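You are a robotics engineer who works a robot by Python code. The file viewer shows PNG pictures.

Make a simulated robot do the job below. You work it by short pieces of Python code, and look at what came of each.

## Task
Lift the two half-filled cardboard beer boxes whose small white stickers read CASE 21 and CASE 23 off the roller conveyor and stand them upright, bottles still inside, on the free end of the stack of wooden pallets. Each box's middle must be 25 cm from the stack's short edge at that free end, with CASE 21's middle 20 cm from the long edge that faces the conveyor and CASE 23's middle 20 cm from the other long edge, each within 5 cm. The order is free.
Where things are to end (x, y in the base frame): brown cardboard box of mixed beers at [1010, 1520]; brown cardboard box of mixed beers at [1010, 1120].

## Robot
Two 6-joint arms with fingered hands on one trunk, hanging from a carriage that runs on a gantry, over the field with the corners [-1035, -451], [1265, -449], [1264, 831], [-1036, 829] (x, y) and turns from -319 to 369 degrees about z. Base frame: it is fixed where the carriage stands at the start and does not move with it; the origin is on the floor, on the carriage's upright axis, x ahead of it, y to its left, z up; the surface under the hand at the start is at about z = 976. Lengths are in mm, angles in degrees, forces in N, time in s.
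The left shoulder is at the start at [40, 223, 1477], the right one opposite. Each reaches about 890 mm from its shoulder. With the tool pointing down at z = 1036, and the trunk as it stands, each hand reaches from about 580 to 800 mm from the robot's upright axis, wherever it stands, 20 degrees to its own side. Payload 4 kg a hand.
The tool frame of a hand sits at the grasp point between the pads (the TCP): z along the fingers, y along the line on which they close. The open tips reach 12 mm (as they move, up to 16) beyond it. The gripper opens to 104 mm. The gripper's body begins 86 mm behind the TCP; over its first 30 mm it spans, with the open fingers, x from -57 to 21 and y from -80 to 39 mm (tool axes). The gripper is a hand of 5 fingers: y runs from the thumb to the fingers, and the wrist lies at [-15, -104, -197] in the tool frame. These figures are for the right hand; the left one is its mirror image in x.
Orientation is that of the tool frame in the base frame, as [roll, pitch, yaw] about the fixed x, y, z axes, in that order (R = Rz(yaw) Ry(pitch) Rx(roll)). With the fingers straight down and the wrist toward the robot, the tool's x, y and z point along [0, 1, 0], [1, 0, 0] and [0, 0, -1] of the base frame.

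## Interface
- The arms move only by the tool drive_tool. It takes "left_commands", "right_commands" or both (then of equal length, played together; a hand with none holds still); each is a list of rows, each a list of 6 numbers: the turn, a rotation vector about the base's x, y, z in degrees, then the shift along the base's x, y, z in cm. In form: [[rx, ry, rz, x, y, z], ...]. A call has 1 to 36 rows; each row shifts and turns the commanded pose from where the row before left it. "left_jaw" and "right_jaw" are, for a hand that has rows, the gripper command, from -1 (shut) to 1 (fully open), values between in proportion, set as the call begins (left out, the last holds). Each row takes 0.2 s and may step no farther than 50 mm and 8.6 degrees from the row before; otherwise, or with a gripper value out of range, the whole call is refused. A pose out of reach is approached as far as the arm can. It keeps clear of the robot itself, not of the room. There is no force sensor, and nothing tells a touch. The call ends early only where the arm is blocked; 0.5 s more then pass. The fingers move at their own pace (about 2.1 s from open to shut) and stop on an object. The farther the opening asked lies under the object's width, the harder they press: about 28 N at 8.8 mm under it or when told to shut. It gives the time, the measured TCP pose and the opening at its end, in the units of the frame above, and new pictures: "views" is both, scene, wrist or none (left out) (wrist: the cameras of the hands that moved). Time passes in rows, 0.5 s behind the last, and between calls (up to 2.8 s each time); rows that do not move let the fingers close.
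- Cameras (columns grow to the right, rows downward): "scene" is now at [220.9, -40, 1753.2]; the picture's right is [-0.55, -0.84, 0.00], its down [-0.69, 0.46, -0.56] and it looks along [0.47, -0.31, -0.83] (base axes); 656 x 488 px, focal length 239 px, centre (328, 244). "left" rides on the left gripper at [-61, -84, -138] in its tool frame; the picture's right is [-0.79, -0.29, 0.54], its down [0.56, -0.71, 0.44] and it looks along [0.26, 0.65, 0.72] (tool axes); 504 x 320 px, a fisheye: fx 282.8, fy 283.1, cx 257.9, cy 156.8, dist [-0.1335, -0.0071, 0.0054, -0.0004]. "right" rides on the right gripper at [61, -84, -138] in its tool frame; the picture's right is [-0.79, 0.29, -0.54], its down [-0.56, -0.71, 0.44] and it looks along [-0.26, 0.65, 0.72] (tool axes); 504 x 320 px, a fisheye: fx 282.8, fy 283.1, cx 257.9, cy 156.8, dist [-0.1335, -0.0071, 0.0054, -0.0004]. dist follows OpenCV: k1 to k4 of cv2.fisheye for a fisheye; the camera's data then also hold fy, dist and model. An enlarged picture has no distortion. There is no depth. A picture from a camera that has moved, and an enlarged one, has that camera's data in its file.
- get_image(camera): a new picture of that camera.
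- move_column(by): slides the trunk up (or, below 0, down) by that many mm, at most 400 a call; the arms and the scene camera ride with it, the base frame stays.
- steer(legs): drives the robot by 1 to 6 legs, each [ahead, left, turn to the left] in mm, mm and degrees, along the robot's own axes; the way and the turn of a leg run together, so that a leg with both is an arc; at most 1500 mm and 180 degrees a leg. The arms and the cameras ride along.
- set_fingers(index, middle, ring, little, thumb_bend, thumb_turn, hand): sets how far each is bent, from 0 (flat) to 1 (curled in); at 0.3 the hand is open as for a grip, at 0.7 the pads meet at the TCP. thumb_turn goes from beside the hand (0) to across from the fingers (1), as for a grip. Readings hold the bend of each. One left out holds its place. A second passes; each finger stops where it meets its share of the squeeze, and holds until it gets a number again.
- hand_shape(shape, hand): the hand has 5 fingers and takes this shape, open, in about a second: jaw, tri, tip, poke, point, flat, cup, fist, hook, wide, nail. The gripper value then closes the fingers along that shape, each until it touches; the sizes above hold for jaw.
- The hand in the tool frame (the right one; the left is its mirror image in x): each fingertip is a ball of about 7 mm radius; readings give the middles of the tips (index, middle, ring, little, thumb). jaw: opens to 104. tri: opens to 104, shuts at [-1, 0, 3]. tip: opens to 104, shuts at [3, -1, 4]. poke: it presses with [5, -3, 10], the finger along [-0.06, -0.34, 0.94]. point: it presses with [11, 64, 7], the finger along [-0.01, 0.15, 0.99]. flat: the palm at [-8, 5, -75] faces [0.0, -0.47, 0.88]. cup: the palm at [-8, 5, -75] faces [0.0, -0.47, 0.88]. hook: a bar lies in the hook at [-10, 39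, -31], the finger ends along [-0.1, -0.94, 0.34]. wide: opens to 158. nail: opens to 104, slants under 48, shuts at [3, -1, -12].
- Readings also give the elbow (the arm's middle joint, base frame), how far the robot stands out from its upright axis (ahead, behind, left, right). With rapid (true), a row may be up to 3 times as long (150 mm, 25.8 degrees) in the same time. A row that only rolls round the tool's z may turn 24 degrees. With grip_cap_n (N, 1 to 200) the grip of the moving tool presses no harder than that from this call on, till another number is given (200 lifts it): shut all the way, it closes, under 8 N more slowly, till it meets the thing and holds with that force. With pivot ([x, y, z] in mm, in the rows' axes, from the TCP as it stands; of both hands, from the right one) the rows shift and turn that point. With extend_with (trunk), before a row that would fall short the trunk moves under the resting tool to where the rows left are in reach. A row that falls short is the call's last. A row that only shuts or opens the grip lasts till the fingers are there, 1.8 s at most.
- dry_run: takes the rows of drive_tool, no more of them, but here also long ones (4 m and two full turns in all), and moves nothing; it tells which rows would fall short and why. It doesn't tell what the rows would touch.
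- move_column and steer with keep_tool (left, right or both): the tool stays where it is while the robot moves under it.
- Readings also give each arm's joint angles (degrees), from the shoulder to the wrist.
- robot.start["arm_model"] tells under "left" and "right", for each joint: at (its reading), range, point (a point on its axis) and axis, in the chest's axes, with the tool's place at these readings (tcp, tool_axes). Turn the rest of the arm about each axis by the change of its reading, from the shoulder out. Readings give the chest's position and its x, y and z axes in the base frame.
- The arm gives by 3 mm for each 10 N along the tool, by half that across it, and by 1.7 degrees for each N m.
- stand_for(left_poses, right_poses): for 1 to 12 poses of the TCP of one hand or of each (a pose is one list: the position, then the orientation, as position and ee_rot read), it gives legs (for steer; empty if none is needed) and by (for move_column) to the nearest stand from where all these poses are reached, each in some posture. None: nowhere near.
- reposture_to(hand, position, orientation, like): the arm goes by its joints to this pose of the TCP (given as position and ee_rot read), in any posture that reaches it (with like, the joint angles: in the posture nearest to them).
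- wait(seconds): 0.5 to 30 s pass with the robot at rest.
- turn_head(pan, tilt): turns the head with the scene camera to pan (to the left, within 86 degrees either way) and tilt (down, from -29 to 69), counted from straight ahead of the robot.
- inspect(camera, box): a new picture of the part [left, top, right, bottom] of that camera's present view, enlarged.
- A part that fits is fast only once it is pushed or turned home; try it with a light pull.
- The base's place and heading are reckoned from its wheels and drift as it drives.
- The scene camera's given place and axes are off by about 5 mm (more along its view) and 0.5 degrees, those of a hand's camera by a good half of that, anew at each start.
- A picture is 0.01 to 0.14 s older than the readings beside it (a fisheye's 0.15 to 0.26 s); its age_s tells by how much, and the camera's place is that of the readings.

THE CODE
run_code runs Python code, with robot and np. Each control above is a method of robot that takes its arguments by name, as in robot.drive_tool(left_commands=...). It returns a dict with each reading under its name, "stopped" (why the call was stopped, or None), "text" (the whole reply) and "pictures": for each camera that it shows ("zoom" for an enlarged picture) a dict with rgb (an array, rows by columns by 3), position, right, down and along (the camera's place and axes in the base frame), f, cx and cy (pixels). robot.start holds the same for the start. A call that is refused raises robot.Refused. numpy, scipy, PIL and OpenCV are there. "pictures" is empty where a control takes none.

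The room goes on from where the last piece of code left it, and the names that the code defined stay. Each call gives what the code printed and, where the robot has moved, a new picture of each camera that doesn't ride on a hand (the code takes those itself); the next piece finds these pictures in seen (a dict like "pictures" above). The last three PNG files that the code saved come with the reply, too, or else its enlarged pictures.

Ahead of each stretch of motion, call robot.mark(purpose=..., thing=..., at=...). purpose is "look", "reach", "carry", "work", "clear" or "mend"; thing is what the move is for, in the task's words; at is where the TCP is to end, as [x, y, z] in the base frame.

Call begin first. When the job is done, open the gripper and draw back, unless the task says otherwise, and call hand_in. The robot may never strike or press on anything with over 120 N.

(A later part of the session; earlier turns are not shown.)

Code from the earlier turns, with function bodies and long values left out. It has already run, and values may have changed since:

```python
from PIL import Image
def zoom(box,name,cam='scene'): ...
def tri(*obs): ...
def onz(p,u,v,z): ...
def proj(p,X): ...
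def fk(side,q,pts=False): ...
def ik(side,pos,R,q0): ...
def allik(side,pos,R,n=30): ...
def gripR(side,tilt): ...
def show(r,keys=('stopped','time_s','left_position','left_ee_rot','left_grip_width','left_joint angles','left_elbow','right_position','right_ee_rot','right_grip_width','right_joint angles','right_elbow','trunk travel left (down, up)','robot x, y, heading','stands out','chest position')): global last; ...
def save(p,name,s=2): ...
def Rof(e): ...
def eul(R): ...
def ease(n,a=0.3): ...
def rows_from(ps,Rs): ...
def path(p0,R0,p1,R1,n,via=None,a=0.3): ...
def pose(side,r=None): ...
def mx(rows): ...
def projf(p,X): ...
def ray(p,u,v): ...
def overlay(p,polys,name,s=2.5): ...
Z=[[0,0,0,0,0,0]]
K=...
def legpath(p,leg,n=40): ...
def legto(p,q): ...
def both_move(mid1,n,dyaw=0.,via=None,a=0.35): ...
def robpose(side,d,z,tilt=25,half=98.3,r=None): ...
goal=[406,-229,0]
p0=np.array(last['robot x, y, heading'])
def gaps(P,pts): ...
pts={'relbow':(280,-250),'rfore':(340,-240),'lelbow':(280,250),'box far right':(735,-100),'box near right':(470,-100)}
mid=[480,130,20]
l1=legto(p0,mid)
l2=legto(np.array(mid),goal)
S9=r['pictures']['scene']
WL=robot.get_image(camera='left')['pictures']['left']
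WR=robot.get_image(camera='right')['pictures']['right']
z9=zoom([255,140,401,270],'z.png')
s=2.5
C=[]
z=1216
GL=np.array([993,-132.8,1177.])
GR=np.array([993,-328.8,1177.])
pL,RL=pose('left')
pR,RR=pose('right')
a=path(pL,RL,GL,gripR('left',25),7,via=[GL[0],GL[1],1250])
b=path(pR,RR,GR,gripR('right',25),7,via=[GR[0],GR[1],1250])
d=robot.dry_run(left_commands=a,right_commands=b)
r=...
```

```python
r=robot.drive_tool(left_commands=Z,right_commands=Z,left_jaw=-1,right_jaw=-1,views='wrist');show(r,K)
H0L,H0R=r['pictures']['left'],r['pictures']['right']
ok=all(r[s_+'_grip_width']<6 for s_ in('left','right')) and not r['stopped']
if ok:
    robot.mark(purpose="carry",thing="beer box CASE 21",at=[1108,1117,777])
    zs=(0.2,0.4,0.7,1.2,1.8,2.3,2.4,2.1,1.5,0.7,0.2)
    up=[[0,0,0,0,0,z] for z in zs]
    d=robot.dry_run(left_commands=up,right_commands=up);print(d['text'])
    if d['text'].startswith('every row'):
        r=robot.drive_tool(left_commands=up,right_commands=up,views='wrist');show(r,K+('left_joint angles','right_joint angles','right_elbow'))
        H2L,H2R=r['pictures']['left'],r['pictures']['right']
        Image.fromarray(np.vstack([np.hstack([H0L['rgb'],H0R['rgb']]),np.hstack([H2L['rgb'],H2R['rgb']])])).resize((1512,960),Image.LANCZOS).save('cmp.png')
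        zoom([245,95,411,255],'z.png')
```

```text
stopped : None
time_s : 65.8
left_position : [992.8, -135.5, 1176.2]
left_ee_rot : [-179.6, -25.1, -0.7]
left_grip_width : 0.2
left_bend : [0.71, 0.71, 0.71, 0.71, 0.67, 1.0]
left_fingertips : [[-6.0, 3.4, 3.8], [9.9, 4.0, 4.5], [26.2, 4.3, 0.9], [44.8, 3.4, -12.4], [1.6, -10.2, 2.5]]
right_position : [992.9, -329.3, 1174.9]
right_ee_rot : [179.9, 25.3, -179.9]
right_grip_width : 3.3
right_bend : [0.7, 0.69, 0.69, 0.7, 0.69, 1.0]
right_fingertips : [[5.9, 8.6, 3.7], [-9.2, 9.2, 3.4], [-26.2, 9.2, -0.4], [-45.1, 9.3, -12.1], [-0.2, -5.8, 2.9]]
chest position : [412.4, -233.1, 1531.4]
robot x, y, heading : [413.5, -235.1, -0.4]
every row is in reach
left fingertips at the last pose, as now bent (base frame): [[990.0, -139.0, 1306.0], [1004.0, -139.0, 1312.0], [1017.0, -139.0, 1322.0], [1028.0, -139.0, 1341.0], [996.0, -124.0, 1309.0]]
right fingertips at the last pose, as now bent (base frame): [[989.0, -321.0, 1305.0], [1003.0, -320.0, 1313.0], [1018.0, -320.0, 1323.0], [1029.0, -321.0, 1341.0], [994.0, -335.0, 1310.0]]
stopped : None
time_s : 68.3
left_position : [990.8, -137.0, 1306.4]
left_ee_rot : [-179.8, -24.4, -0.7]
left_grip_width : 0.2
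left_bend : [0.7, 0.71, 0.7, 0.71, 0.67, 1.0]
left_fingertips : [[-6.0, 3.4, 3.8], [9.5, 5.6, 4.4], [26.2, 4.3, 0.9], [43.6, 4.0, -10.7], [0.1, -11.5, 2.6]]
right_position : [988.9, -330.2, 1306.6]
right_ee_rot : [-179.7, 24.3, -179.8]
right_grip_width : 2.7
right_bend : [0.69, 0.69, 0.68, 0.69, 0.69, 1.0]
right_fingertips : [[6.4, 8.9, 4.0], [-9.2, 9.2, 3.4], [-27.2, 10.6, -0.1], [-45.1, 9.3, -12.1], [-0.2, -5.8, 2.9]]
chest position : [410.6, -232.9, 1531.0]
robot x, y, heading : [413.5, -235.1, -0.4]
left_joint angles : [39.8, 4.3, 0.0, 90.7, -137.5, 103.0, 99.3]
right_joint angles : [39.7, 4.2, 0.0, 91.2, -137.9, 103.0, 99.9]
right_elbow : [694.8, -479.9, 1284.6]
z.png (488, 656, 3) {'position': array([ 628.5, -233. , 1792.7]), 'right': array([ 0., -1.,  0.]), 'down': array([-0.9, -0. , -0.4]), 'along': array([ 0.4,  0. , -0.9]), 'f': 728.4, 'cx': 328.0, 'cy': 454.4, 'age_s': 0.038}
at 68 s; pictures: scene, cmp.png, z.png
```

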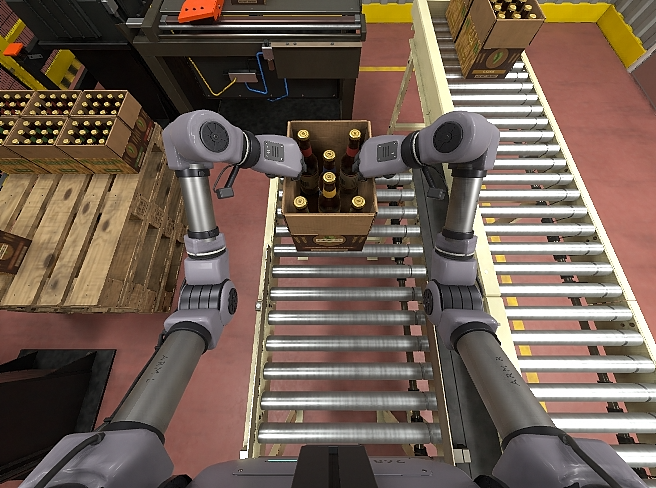

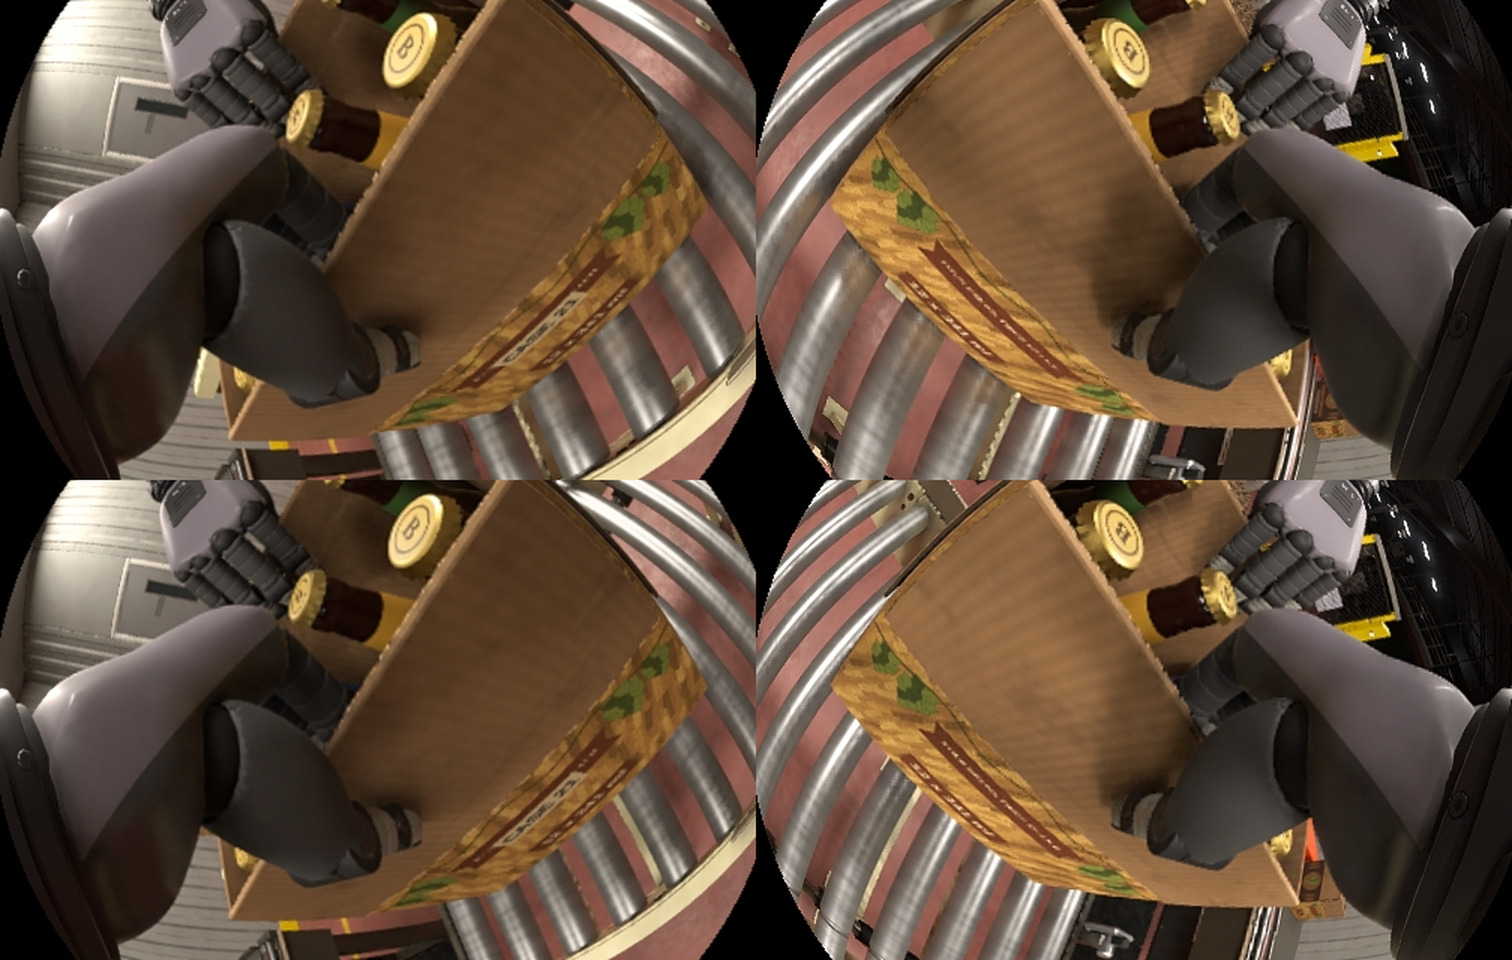

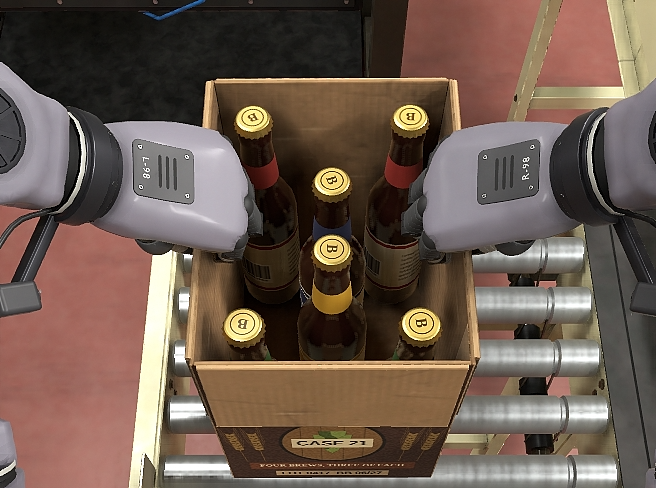

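```python
p0=np.array(last['robot x, y, heading']);goal=[1005,540,90]
leg=legto(p0,goal);P=legpath(p0,leg);print(leg)
h=np.radians(P[:,2])
for c in ((715,-100),(540,-290)):
    W=np.c_[P[:,0]+np.cos(h)*c[0]-np.sin(h)*c[1],P[:,1]+np.sin(h)*c[0]+np.cos(h)*c[1]];print(W[::6].round().tolist())
print('table front',onz(S9,213,158,0),onz(S9,140,43,1000),onz(S9,362,43,1000))
robot.mark(purpose="carry",thing="beer box CASE 21",at=[1108,1117,777])
r=robot.steer(legs=[leg]);show(r,K)
S10=r['pictures']['scene'];save(S10,'s10.png')
a=robot.get_image(camera='left')['pictures']['left'];b=robot.get_image(camera='right')['pictures']['right']
Image.fromarray(np.vstack([np.hstack([H2L['rgb'],H2R['rgb']]),np.hstack([a['rgb'],b['rgb']])])).resize((1512,960),Image.LANCZOS).save('cmp.png')
```

```text
[1073.8, 148.1, 90.4]
[[1128.0, -340.0], [1293.0, -124.0], [1402.0, 126.0], [1447.0, 394.0], [1427.0, 665.0], [1342.0, 924.0], [1197.0, 1155.0]]
[[951.0, -529.0], [1167.0, -350.0], [1334.0, -124.0], [1441.0, 136.0], [1483.0, 413.0], [1457.0, 693.0], [1365.0, 958.0]]
table front [2190.5  847.9    0. ] [2080.   766.6 1000. ] [2082.3 -410.2 1000. ]
stopped : None
time_s : 73.9
left_position : [902.4, 1120.3, 1308.2]
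left_ee_rot : [-179.7, -24.7, 89.4]
left_grip_width : 0.2
left_bend : [0.7, 0.7, 0.7, 0.71, 0.67, 1.0]
left_fingertips : [[-6.0, 3.4, 3.8], [9.5, 5.6, 4.4], [26.2, 4.3, 0.9], [43.6, 4.0, -10.7], [0.1, -11.5, 2.6]]
right_position : [1096.0, 1121.7, 1306.5]
right_ee_rot : [-179.7, 24.4, -89.8]
right_grip_width : 2.8
right_bend : [0.69, 0.69, 0.68, 0.7, 0.69, 1.0]
right_fingertips : [[6.4, 8.9, 4.0], [-9.7, 9.9, 3.1], [-27.2, 10.6, -0.1], [-45.1, 9.3, -12.1], [-0.2, -5.8, 2.9]]
chest position : [999.4, 541.2, 1532.1]
robot x, y, heading : [998.6, 543.3, 90.4]
at 74 s; pictures: scene, s10.png, cmp.png
```

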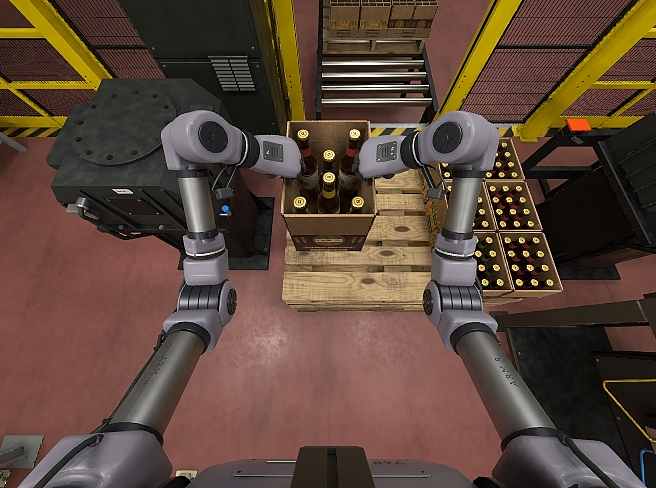

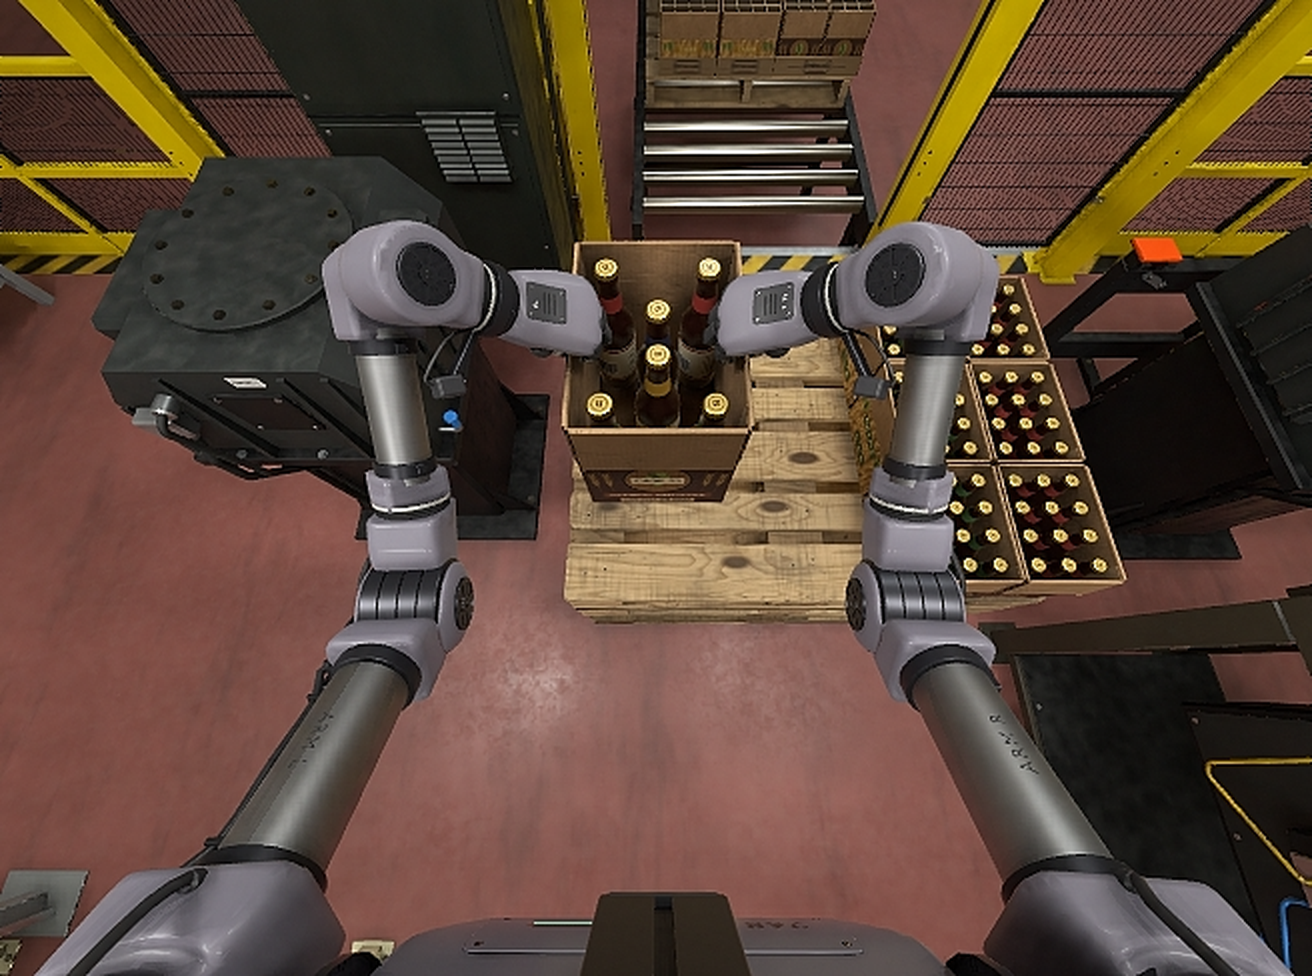

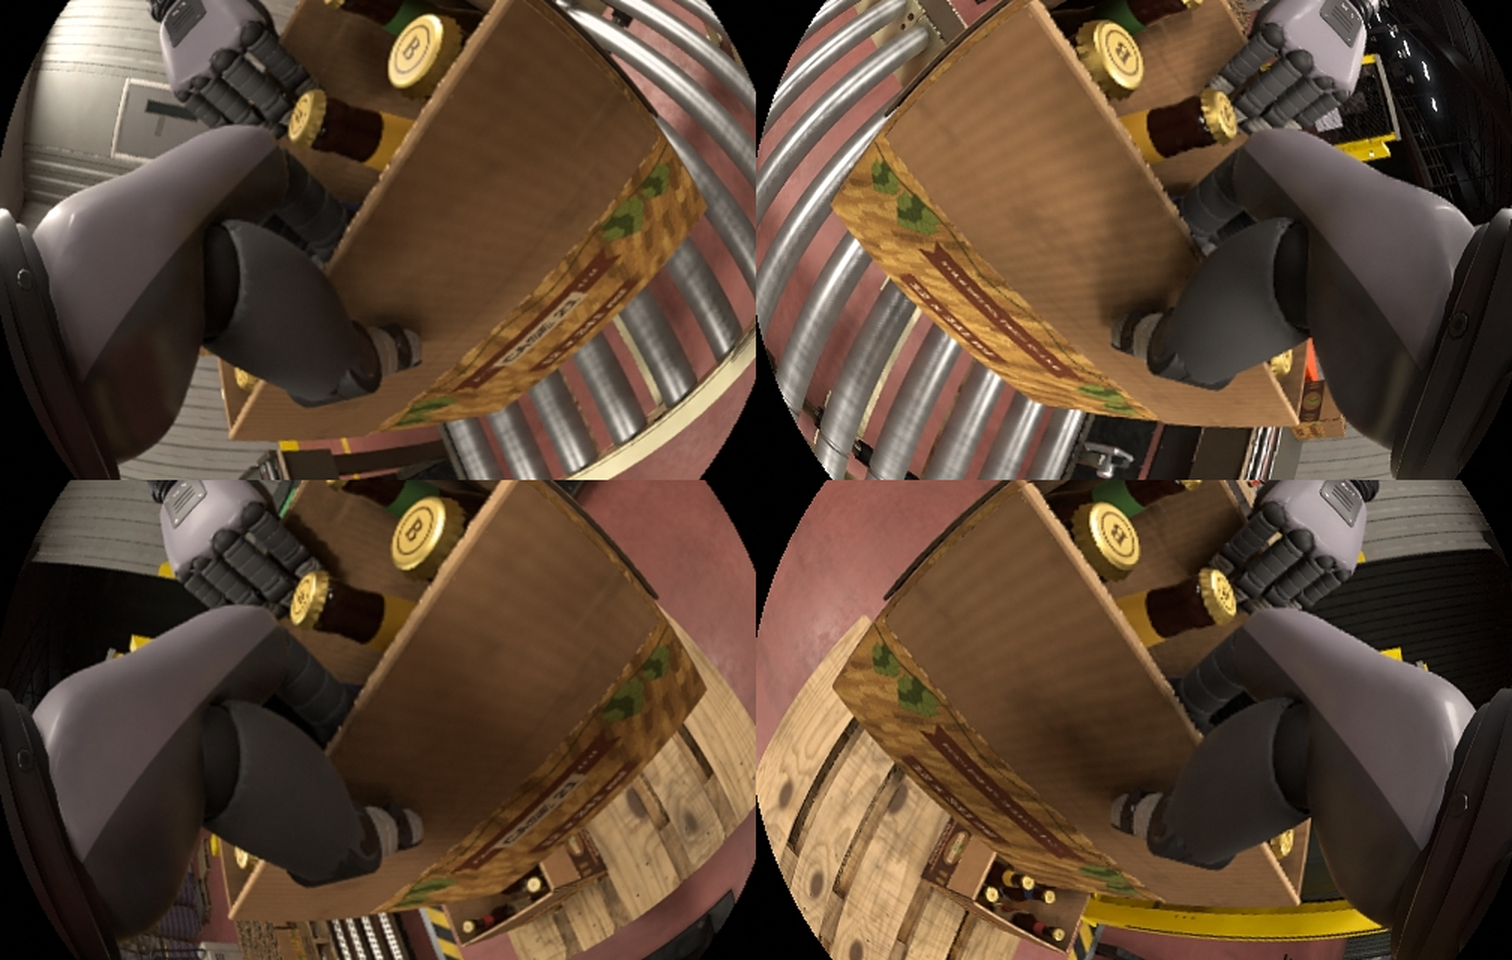

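```python
cn=onz(S10,563/2,600/2,576);print('corner',cn,onz(S10,845/2,601/2,576))
if abs(cn[0]-768)<50 and abs(cn[1]-925)<50:
    r=robot.move_column(by=-400);show(r,K+('left_elbow','right_elbow'))
    z11=zoom([235,225,430,320],'z11.png')
    z12=zoom([245,95,411,255],'z12.png')
```

```text
corner [765.8 928.  576. ] [1471.6  927.6  576. ]
stopped : None
time_s : 79.2
left_position : [901.7, 1119.4, 904.1]
left_ee_rot : [-179.5, -24.0, 88.8]
left_grip_width : 0.2
left_bend : [0.7, 0.71, 0.7, 0.71, 0.67, 1.0]
left_fingertips : [[-6.0, 3.4, 3.8], [9.5, 5.6, 4.4], [26.2, 4.3, 0.9], [43.6, 4.0, -10.7], [0.1, -11.5, 2.6]]
right_position : [1095.7, 1117.7, 905.8]
right_ee_rot : [-179.4, 23.7, -89.4]
right_grip_width : 2.8
right_bend : [0.69, 0.69, 0.68, 0.7, 0.69, 1.0]
right_fingertips : [[6.4, 8.9, 4.0], [-9.8, 9.5, 3.5], [-26.2, 9.2, 0.3], [-45.1, 9.3, -12.1], [-0.2, -5.8, 2.9]]
chest position : [999.5, 541.0, 1134.7]
robot x, y, heading : [998.5, 543.5, 90.4]
left_elbow : [751.5, 824.2, 888.2]
right_elbow : [1247.1, 823.0, 885.4]
z11.png (488, 656, 3) {'position': array([ 999. ,  758.7, 1395.3]), 'right': array([1., 0., 0.]), 'down': array([ 0. , -0.9, -0.4]), 'along': array([-0. ,  0.4, -0.9]), 'f': 803.5, 'cx': 312.9, 'cy': 148.1, 'age_s': 0.025}
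z12.png (488, 656, 3) {'position': array([ 999. ,  758.7, 1395.3]), 'right': array([1., 0., 0.]), 'down': array([ 0. , -0.9, -0.4]), 'along': array([-0. ,  0.4, -0.9]), 'f': 728.4, 'cx': 328.0, 'cy': 454.4, 'age_s': 0.025}
at 79 s; pictures: scene, z11.png, z12.png
```

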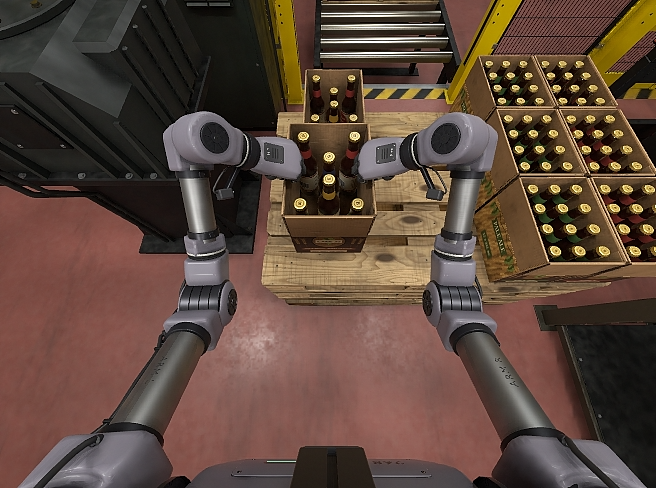

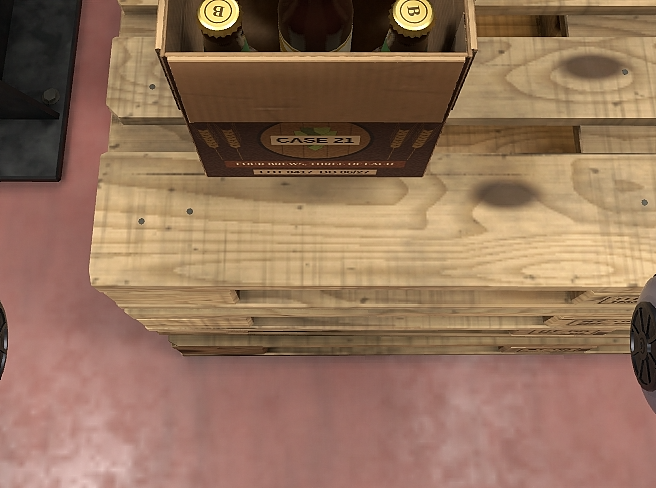

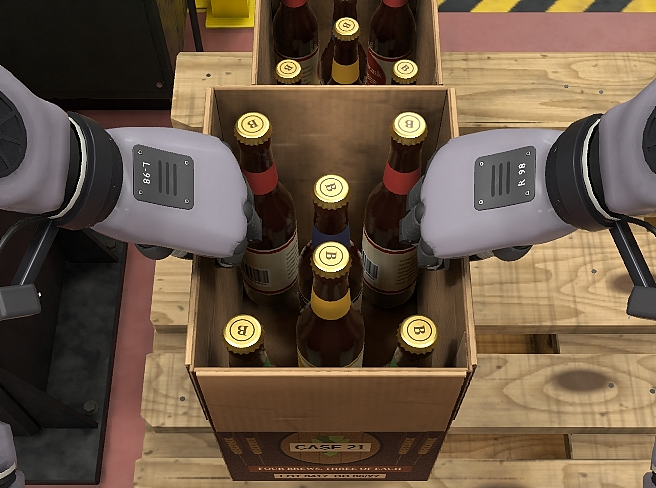

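```python
cn=onz(z11,89,285,576);e2=onz(z11,630,288,576);far=onz(z12,177,53,576);print(cn,e2,far)
m=(pose('left')[0]+pose('right')[0])/2;zr=m[2]+39
rm=np.array([onz(z12,u,v,zr) for u,v in [(210,88),(451,88),(471,369),(192,369)]]);print(rm,rm.mean(0),m)
print('bottom',onz(z11,207,177,zr-240),onz(z11,423,176,zr-240))
sh=np.array([cn[0]-1+250,cn[1]+200])-rm.mean(0)[:2]-[1.5,1.0];print('shift',sh)
a,b=both_move([m[0]+sh[0],m[1]+sh[1],789],9,dyaw=0.2,via=[m[0]+sh[0],m[1]+sh[1],850])
d=robot.dry_run(left_commands=a,right_commands=b);print(d['text'])
if d['text'].startswith('every row') and np.abs(sh).max()<40:
    r=robot.drive_tool(left_commands=a,right_commands=b,views='wrist');show(r,K)
    W7L,W7R=r['pictures']['left'],r['pictures']['right']
    Image.fromarray(np.hstack([W7L['rgb'],W7R['rgb']])).resize((1512,480),Image.LANCZOS).save('cmp.png')
    z13=zoom([235,150,430,300],'z13.png')
```

```text
[768.9 924.1 576. ] [1323.3  922.8  576. ] [ 764.6 1734.1  576. ]
[[ 900.1 1256.8  944. ]
 [1098.9 1257.4  944. ]
 [1097.8  997.2  944. ]
 [ 903.6  996.6  944. ]] [1000.1 1127.   944. ] [ 998.7 1118.6  905. ]
bottom [901.9 997.4 703.9] [1098.5  999.   704. ]
shift [16.3 -3.9]
every row is in reach
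left fingertips at the last pose, as now bent (base frame): [[922.0, 1115.0, 787.0], [923.0, 1129.0, 794.0], [922.0, 1143.0, 803.0], [922.0, 1154.0, 821.0], [907.0, 1120.0, 790.0]]
right fingertips at the last pose, as now bent (base frame): [[1103.0, 1115.0, 786.0], [1103.0, 1129.0, 794.0], [1103.0, 1144.0, 804.0], [1102.0, 1155.0, 822.0], [1118.0, 1120.0, 791.0]]
stopped : None
time_s : 81.3
left_position : [916.8, 1113.7, 790.0]
left_ee_rot : [-179.6, -23.9, 88.9]
left_grip_width : 0.2
left_bend : [0.7, 0.71, 0.7, 0.71, 0.67, 1.0]
left_fingertips : [[-6.0, 3.4, 3.8], [9.5, 5.6, 4.4], [26.2, 4.3, 0.9], [43.6, 4.0, -10.7], [0.1, -11.5, 2.6]]
right_position : [1111.9, 1113.0, 786.8]
right_ee_rot : [-179.3, 23.6, -89.3]
right_grip_width : 2.8
right_bend : [0.69, 0.69, 0.68, 0.7, 0.69, 1.0]
right_fingertips : [[6.4, 8.9, 4.0], [-10.3, 10.0, 2.7], [-26.5, 10.6, -0.5], [-45.1, 9.3, -12.1], [-0.2, -5.8, 2.9]]
chest position : [999.5, 541.0, 1134.6]
robot x, y, heading : [998.5, 543.5, 90.4]
z13.png (488, 656, 3) {'position': array([ 998.9,  758.7, 1395.2]), 'right': array([1., 0., 0.]), 'down': array([ 0. , -0.9, -0.4]), 'along': array([-0. ,  0.4, -0.9]), 'f': 777.0, 'cx': 313.4, 'cy': 305.8, 'age_s': 0.02}
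at 81 s; pictures: scene, cmp.png, z13.png
```

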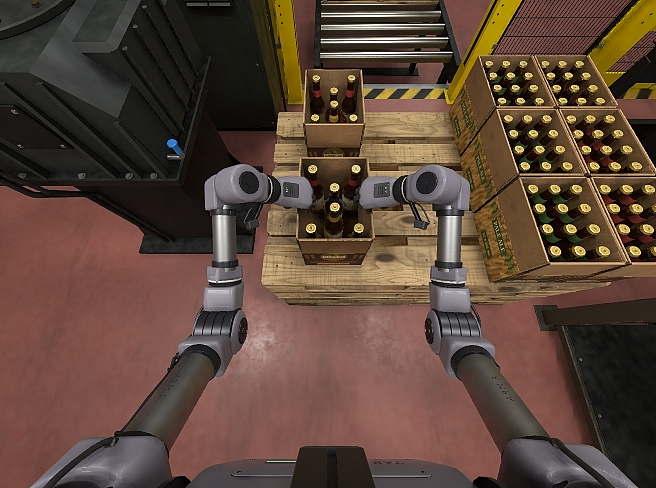

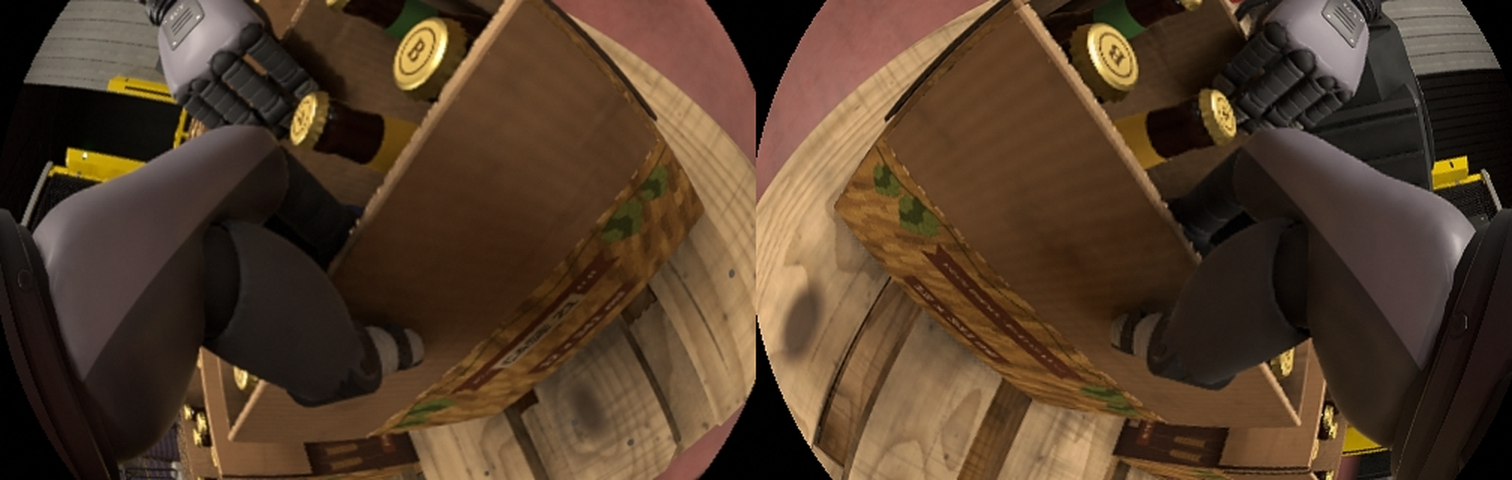

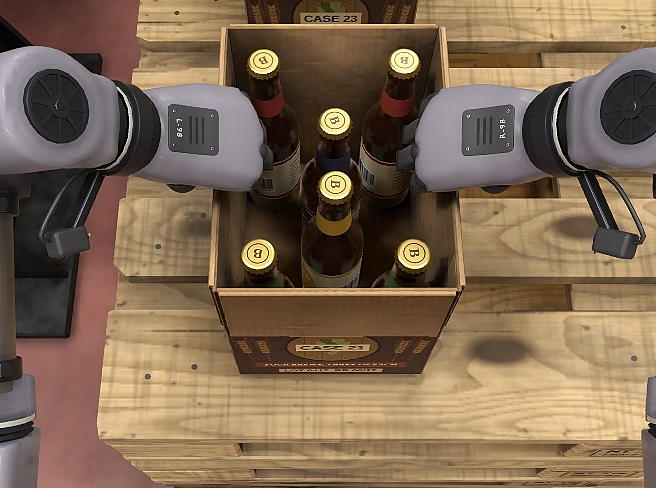

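```python
dn=[[0,0,0,0,y/10,z/10] for y,z in zip((0.5,0.5,0.5,0.5,-1,-2,-2),(-3,-3,-3,-2.5,-2.5,-2.3,-2))]
r=robot.drive_tool(left_commands=dn,right_commands=dn,views='wrist');show(r,K)
W8L,W8R=r['pictures']['left'],r['pictures']['right']
Image.fromarray(np.vstack([np.hstack([W7L['rgb'],W7R['rgb']]),np.hstack([W8L['rgb'],W8R['rgb']])])).resize((1512,960),Image.LANCZOS).save('cmp.png')
z14=zoom([235,150,430,300],'z14.png')
print(robot.dry_run(left_commands=Z,right_commands=Z)['text'])
```

```text
stopped : None
time_s : 83.1
left_position : [917.9, 1113.4, 775.4]
left_ee_rot : [-179.6, -24.3, 89.0]
left_grip_width : 0.2
left_bend : [0.7, 0.71, 0.7, 0.71, 0.67, 1.0]
left_fingertips : [[-6.0, 3.4, 3.8], [9.5, 5.6, 4.4], [26.2, 4.3, 0.9], [43.6, 4.0, -10.7], [0.1, -11.5, 2.6]]
right_position : [1110.7, 1112.9, 774.6]
right_ee_rot : [-179.4, 24.1, -89.3]
right_grip_width : 2.8
right_bend : [0.69, 0.69, 0.68, 0.7, 0.69, 1.0]
right_fingertips : [[6.4, 8.9, 4.0], [-9.6, 9.5, 4.1], [-26.5, 10.6, -0.5], [-45.1, 9.3, -12.1], [-0.2, -5.8, 2.9]]
chest position : [1000.0, 542.6, 1133.4]
robot x, y, heading : [998.5, 543.6, 90.4]
z14.png (488, 656, 3) {'position': array([ 999. ,  759.7, 1395.6]), 'right': array([1., 0., 0.]), 'down': array([ 0. , -0.9, -0.4]), 'along': array([-0. ,  0.4, -0.9]), 'f': 777.0, 'cx': 313.4, 'cy': 305.8, 'age_s': 0.047}
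every row is in reach
left fingertips at the last pose, as now bent (base frame): [[922.0, 1112.0, 769.0], [923.0, 1126.0, 775.0], [922.0, 1140.0, 785.0], [922.0, 1151.0, 803.0], [907.0, 1117.0, 772.0]]
right fingertips at the last pose, as now bent (base frame): [[1103.0, 1112.0, 768.0], [1103.0, 1126.0, 776.0], [1102.0, 1141.0, 785.0], [1102.0, 1152.0, 804.0], [1118.0, 1117.0, 772.0]]
at 83 s; pictures: scene, cmp.png, z14.png
```

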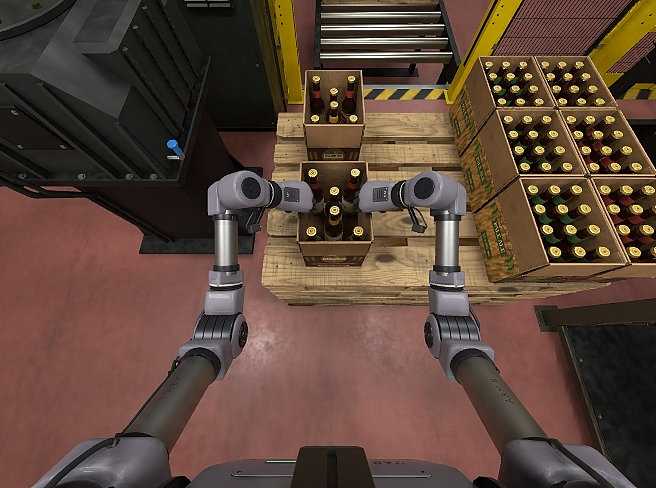

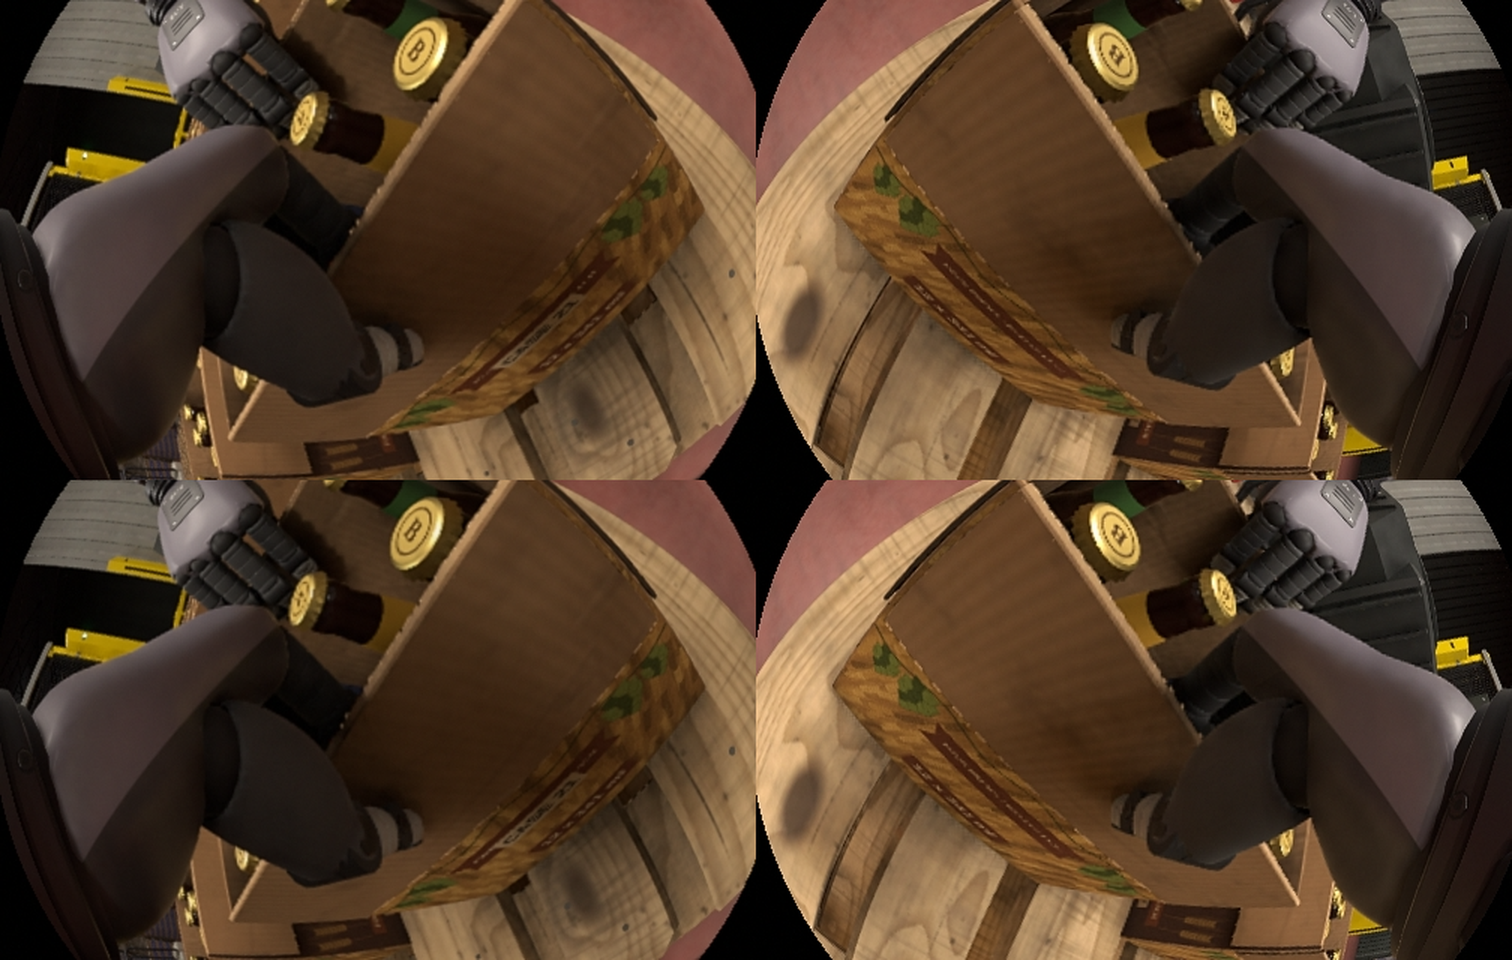

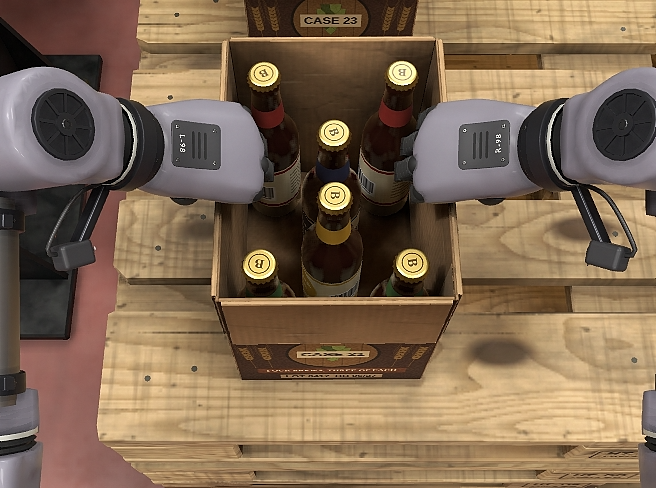

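```python
rows={}
for side,sg in (('left',-1),('right',1)):
    p,R=pose(side);p1=p+[sg*85,-20,150]
    n=10;s_=ease(n,0.35);c1=p+[0,0,110];c2=p+[0,0,150]
    ps=[(1-x)**3*p+3*x*(1-x)**2*c1+3*x*x*(1-x)*c2+x**3*p1 for x in s_]
    rows[side]=Z+rows_from(ps,[R]*(n+1))
print(np.cumsum(np.array(rows['left'])[:,3:],0)*10,mx(rows['left']))
d=robot.dry_run(left_commands=rows['left'],right_commands=rows['right']);print(d['text'])
if d['text'].startswith('every row'):
    robot.mark(purpose="clear",thing="beer box CASE 21",at=p1.round().tolist())
    r=robot.drive_tool(left_commands=rows['left'],right_commands=rows['right'],left_jaw=0.2,right_jaw=0.2);show(r)
    zf1=zoom([235,150,430,300],'zf1.png');zf2=zoom([260,60,410,172],'zf2.png')
```

```text
[[  0.    0.    0. ]
 [  0.    0.    3.3]
 [ -0.   -0.   22.2]
 [ -0.6  -0.1  56.3]
 [ -3.5  -0.8  90.4]
 [-10.6  -2.5 116.3]
 [-23.8  -5.6 134.4]
 [-44.6 -10.5 145.3]
 [-68.4 -16.1 149.4]
 [-82.5 -19.4 150. ]
 [-85.  -20.  150. ]] (np.float64(0.0), np.float64(34.195549140202445))
every row is in reach
left fingertips at the last pose, as now bent (base frame): [[837.0, 1092.0, 919.0], [838.0, 1106.0, 925.0], [837.0, 1120.0, 935.0], [837.0, 1131.0, 953.0], [822.0, 1097.0, 922.0]]
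right fingertips at the last pose, as now bent (base frame): [[1188.0, 1092.0, 918.0], [1188.0, 1106.0, 926.0], [1187.0, 1121.0, 936.0], [1187.0, 1132.0, 954.0], [1203.0, 1097.0, 923.0]]
stopped : None
time_s : 87.3
left_position : [833.0, 1095.8, 925.8]
left_ee_rot : [-179.9, -24.6, 89.5]
left_grip_width : 62.8
left_joint angles : [38.2, 16.1, 0.0, 95.4, -124.9, 104.3, 102.2]
left_elbow : [680.0, 810.1, 893.9]
right_position : [1195.5, 1097.2, 925.2]
right_ee_rot : [-179.8, 24.4, -89.8]
right_grip_width : 61.3
right_joint angles : [37.9, 21.2, 0.0, 93.8, -120.5, 102.7, 101.4]
right_elbow : [1346.0, 806.5, 897.7]
trunk travel left (down, up) : [-304.0, 496.0]
robot x, y, heading : [998.5, 543.5, 90.4]
stands out : [603.0, 94.0, 377.0, 411.0]
chest position : [999.5, 542.3, 1135.5]
zf1.png (488, 656, 3) {'position': array([ 999. ,  760.7, 1395.8]), 'right': array([1., 0., 0.]), 'down': array([ 0. , -0.9, -0.4]), 'along': array([-0. ,  0.4, -0.9]), 'f': 777.0, 'cx': 313.4, 'cy': 305.8, 'age_s': 0.03}
zf2.png (488, 656, 3) {'position': array([ 999. ,  760.7, 1395.8]), 'right': array([1., 0., 0.]), 'down': array([ 0. , -0.9, -0.4]), 'along': array([-0. ,  0.4, -0.9]), 'f': 1040.6, 'cx': 297.5, 'cy': 801.7, 'age_s': 0.03}
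at 87 s; pictures: scene, zf1.png, zf2.png
```

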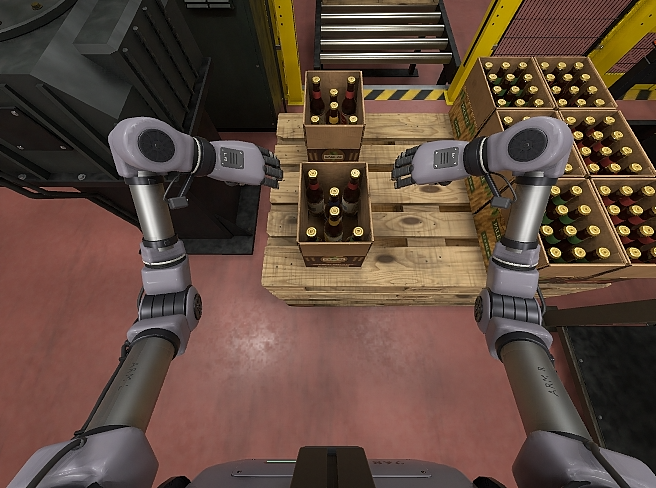

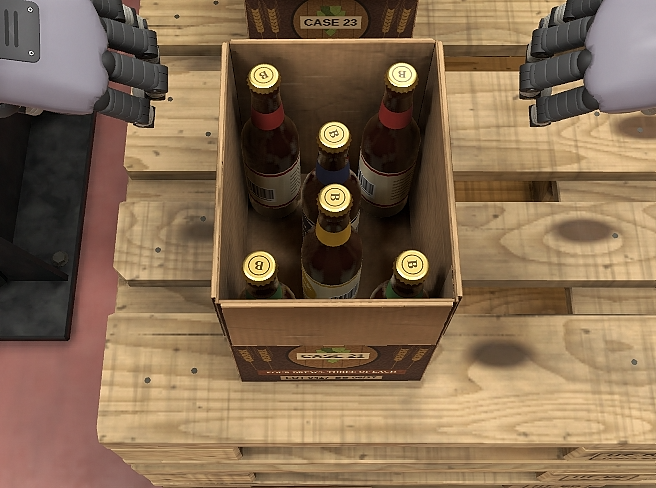

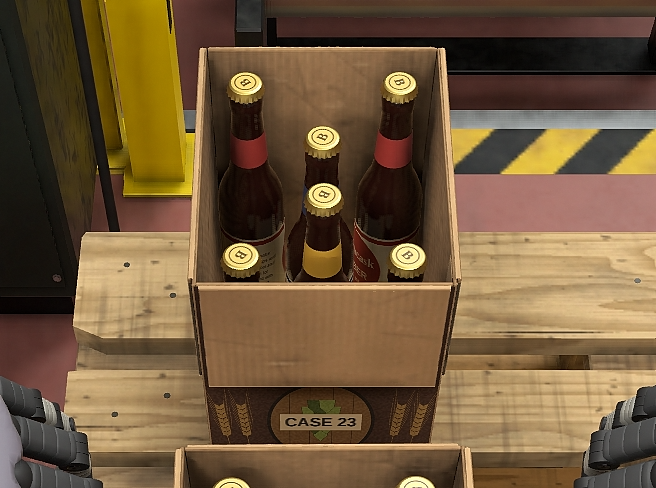

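```python
n0=onz(zf1,96,443,576);n1=onz(zf1,650,446,576);f0=onz(zf2,84,232,576);f1=onz(zf2,650,233,576)
c21=np.mean([onz(zf1,u,v,816) for u,v in [(228,42),(438,41),(457,300),(216,300)]],0)
c23=np.mean([onz(zf2,u,v,816) for u,v in [(204,49),(441,49),(454,284),(195,284)]],0)
def dist(p,a,b):
    u=(b-a)[:2]/np.linalg.norm((b-a)[:2]);w=(p-a)[:2];return round(abs(u[0]*w[1]-u[1]*w[0]),1)
print(n0,n1,f0,f1,c21,c23)
print('CASE 21: short edge',dist(c21,n0,f0),'conveyor-side edge',dist(c21,n0,n1))
print('CASE 23: short edge',dist(c23,n0,f0),'far edge',dist(c23,f0,f1))
```

```text
[768.2 923.1 576. ] [1354.6  921.7  576. ] [ 766.6 1735.8  576. ] [1374.5 1736.2  576. ] [1016.2 1119.8  816. ] [1017.  1528.4  816. ]
CASE 21: short edge 248.4 conveyor-side edge 197.3
CASE 23: short edge 250.0 far edge 207.5
at 87 s; pictures: none, as the robot has not moved
```

Request:
hand_in()

```text
Handed in.
```

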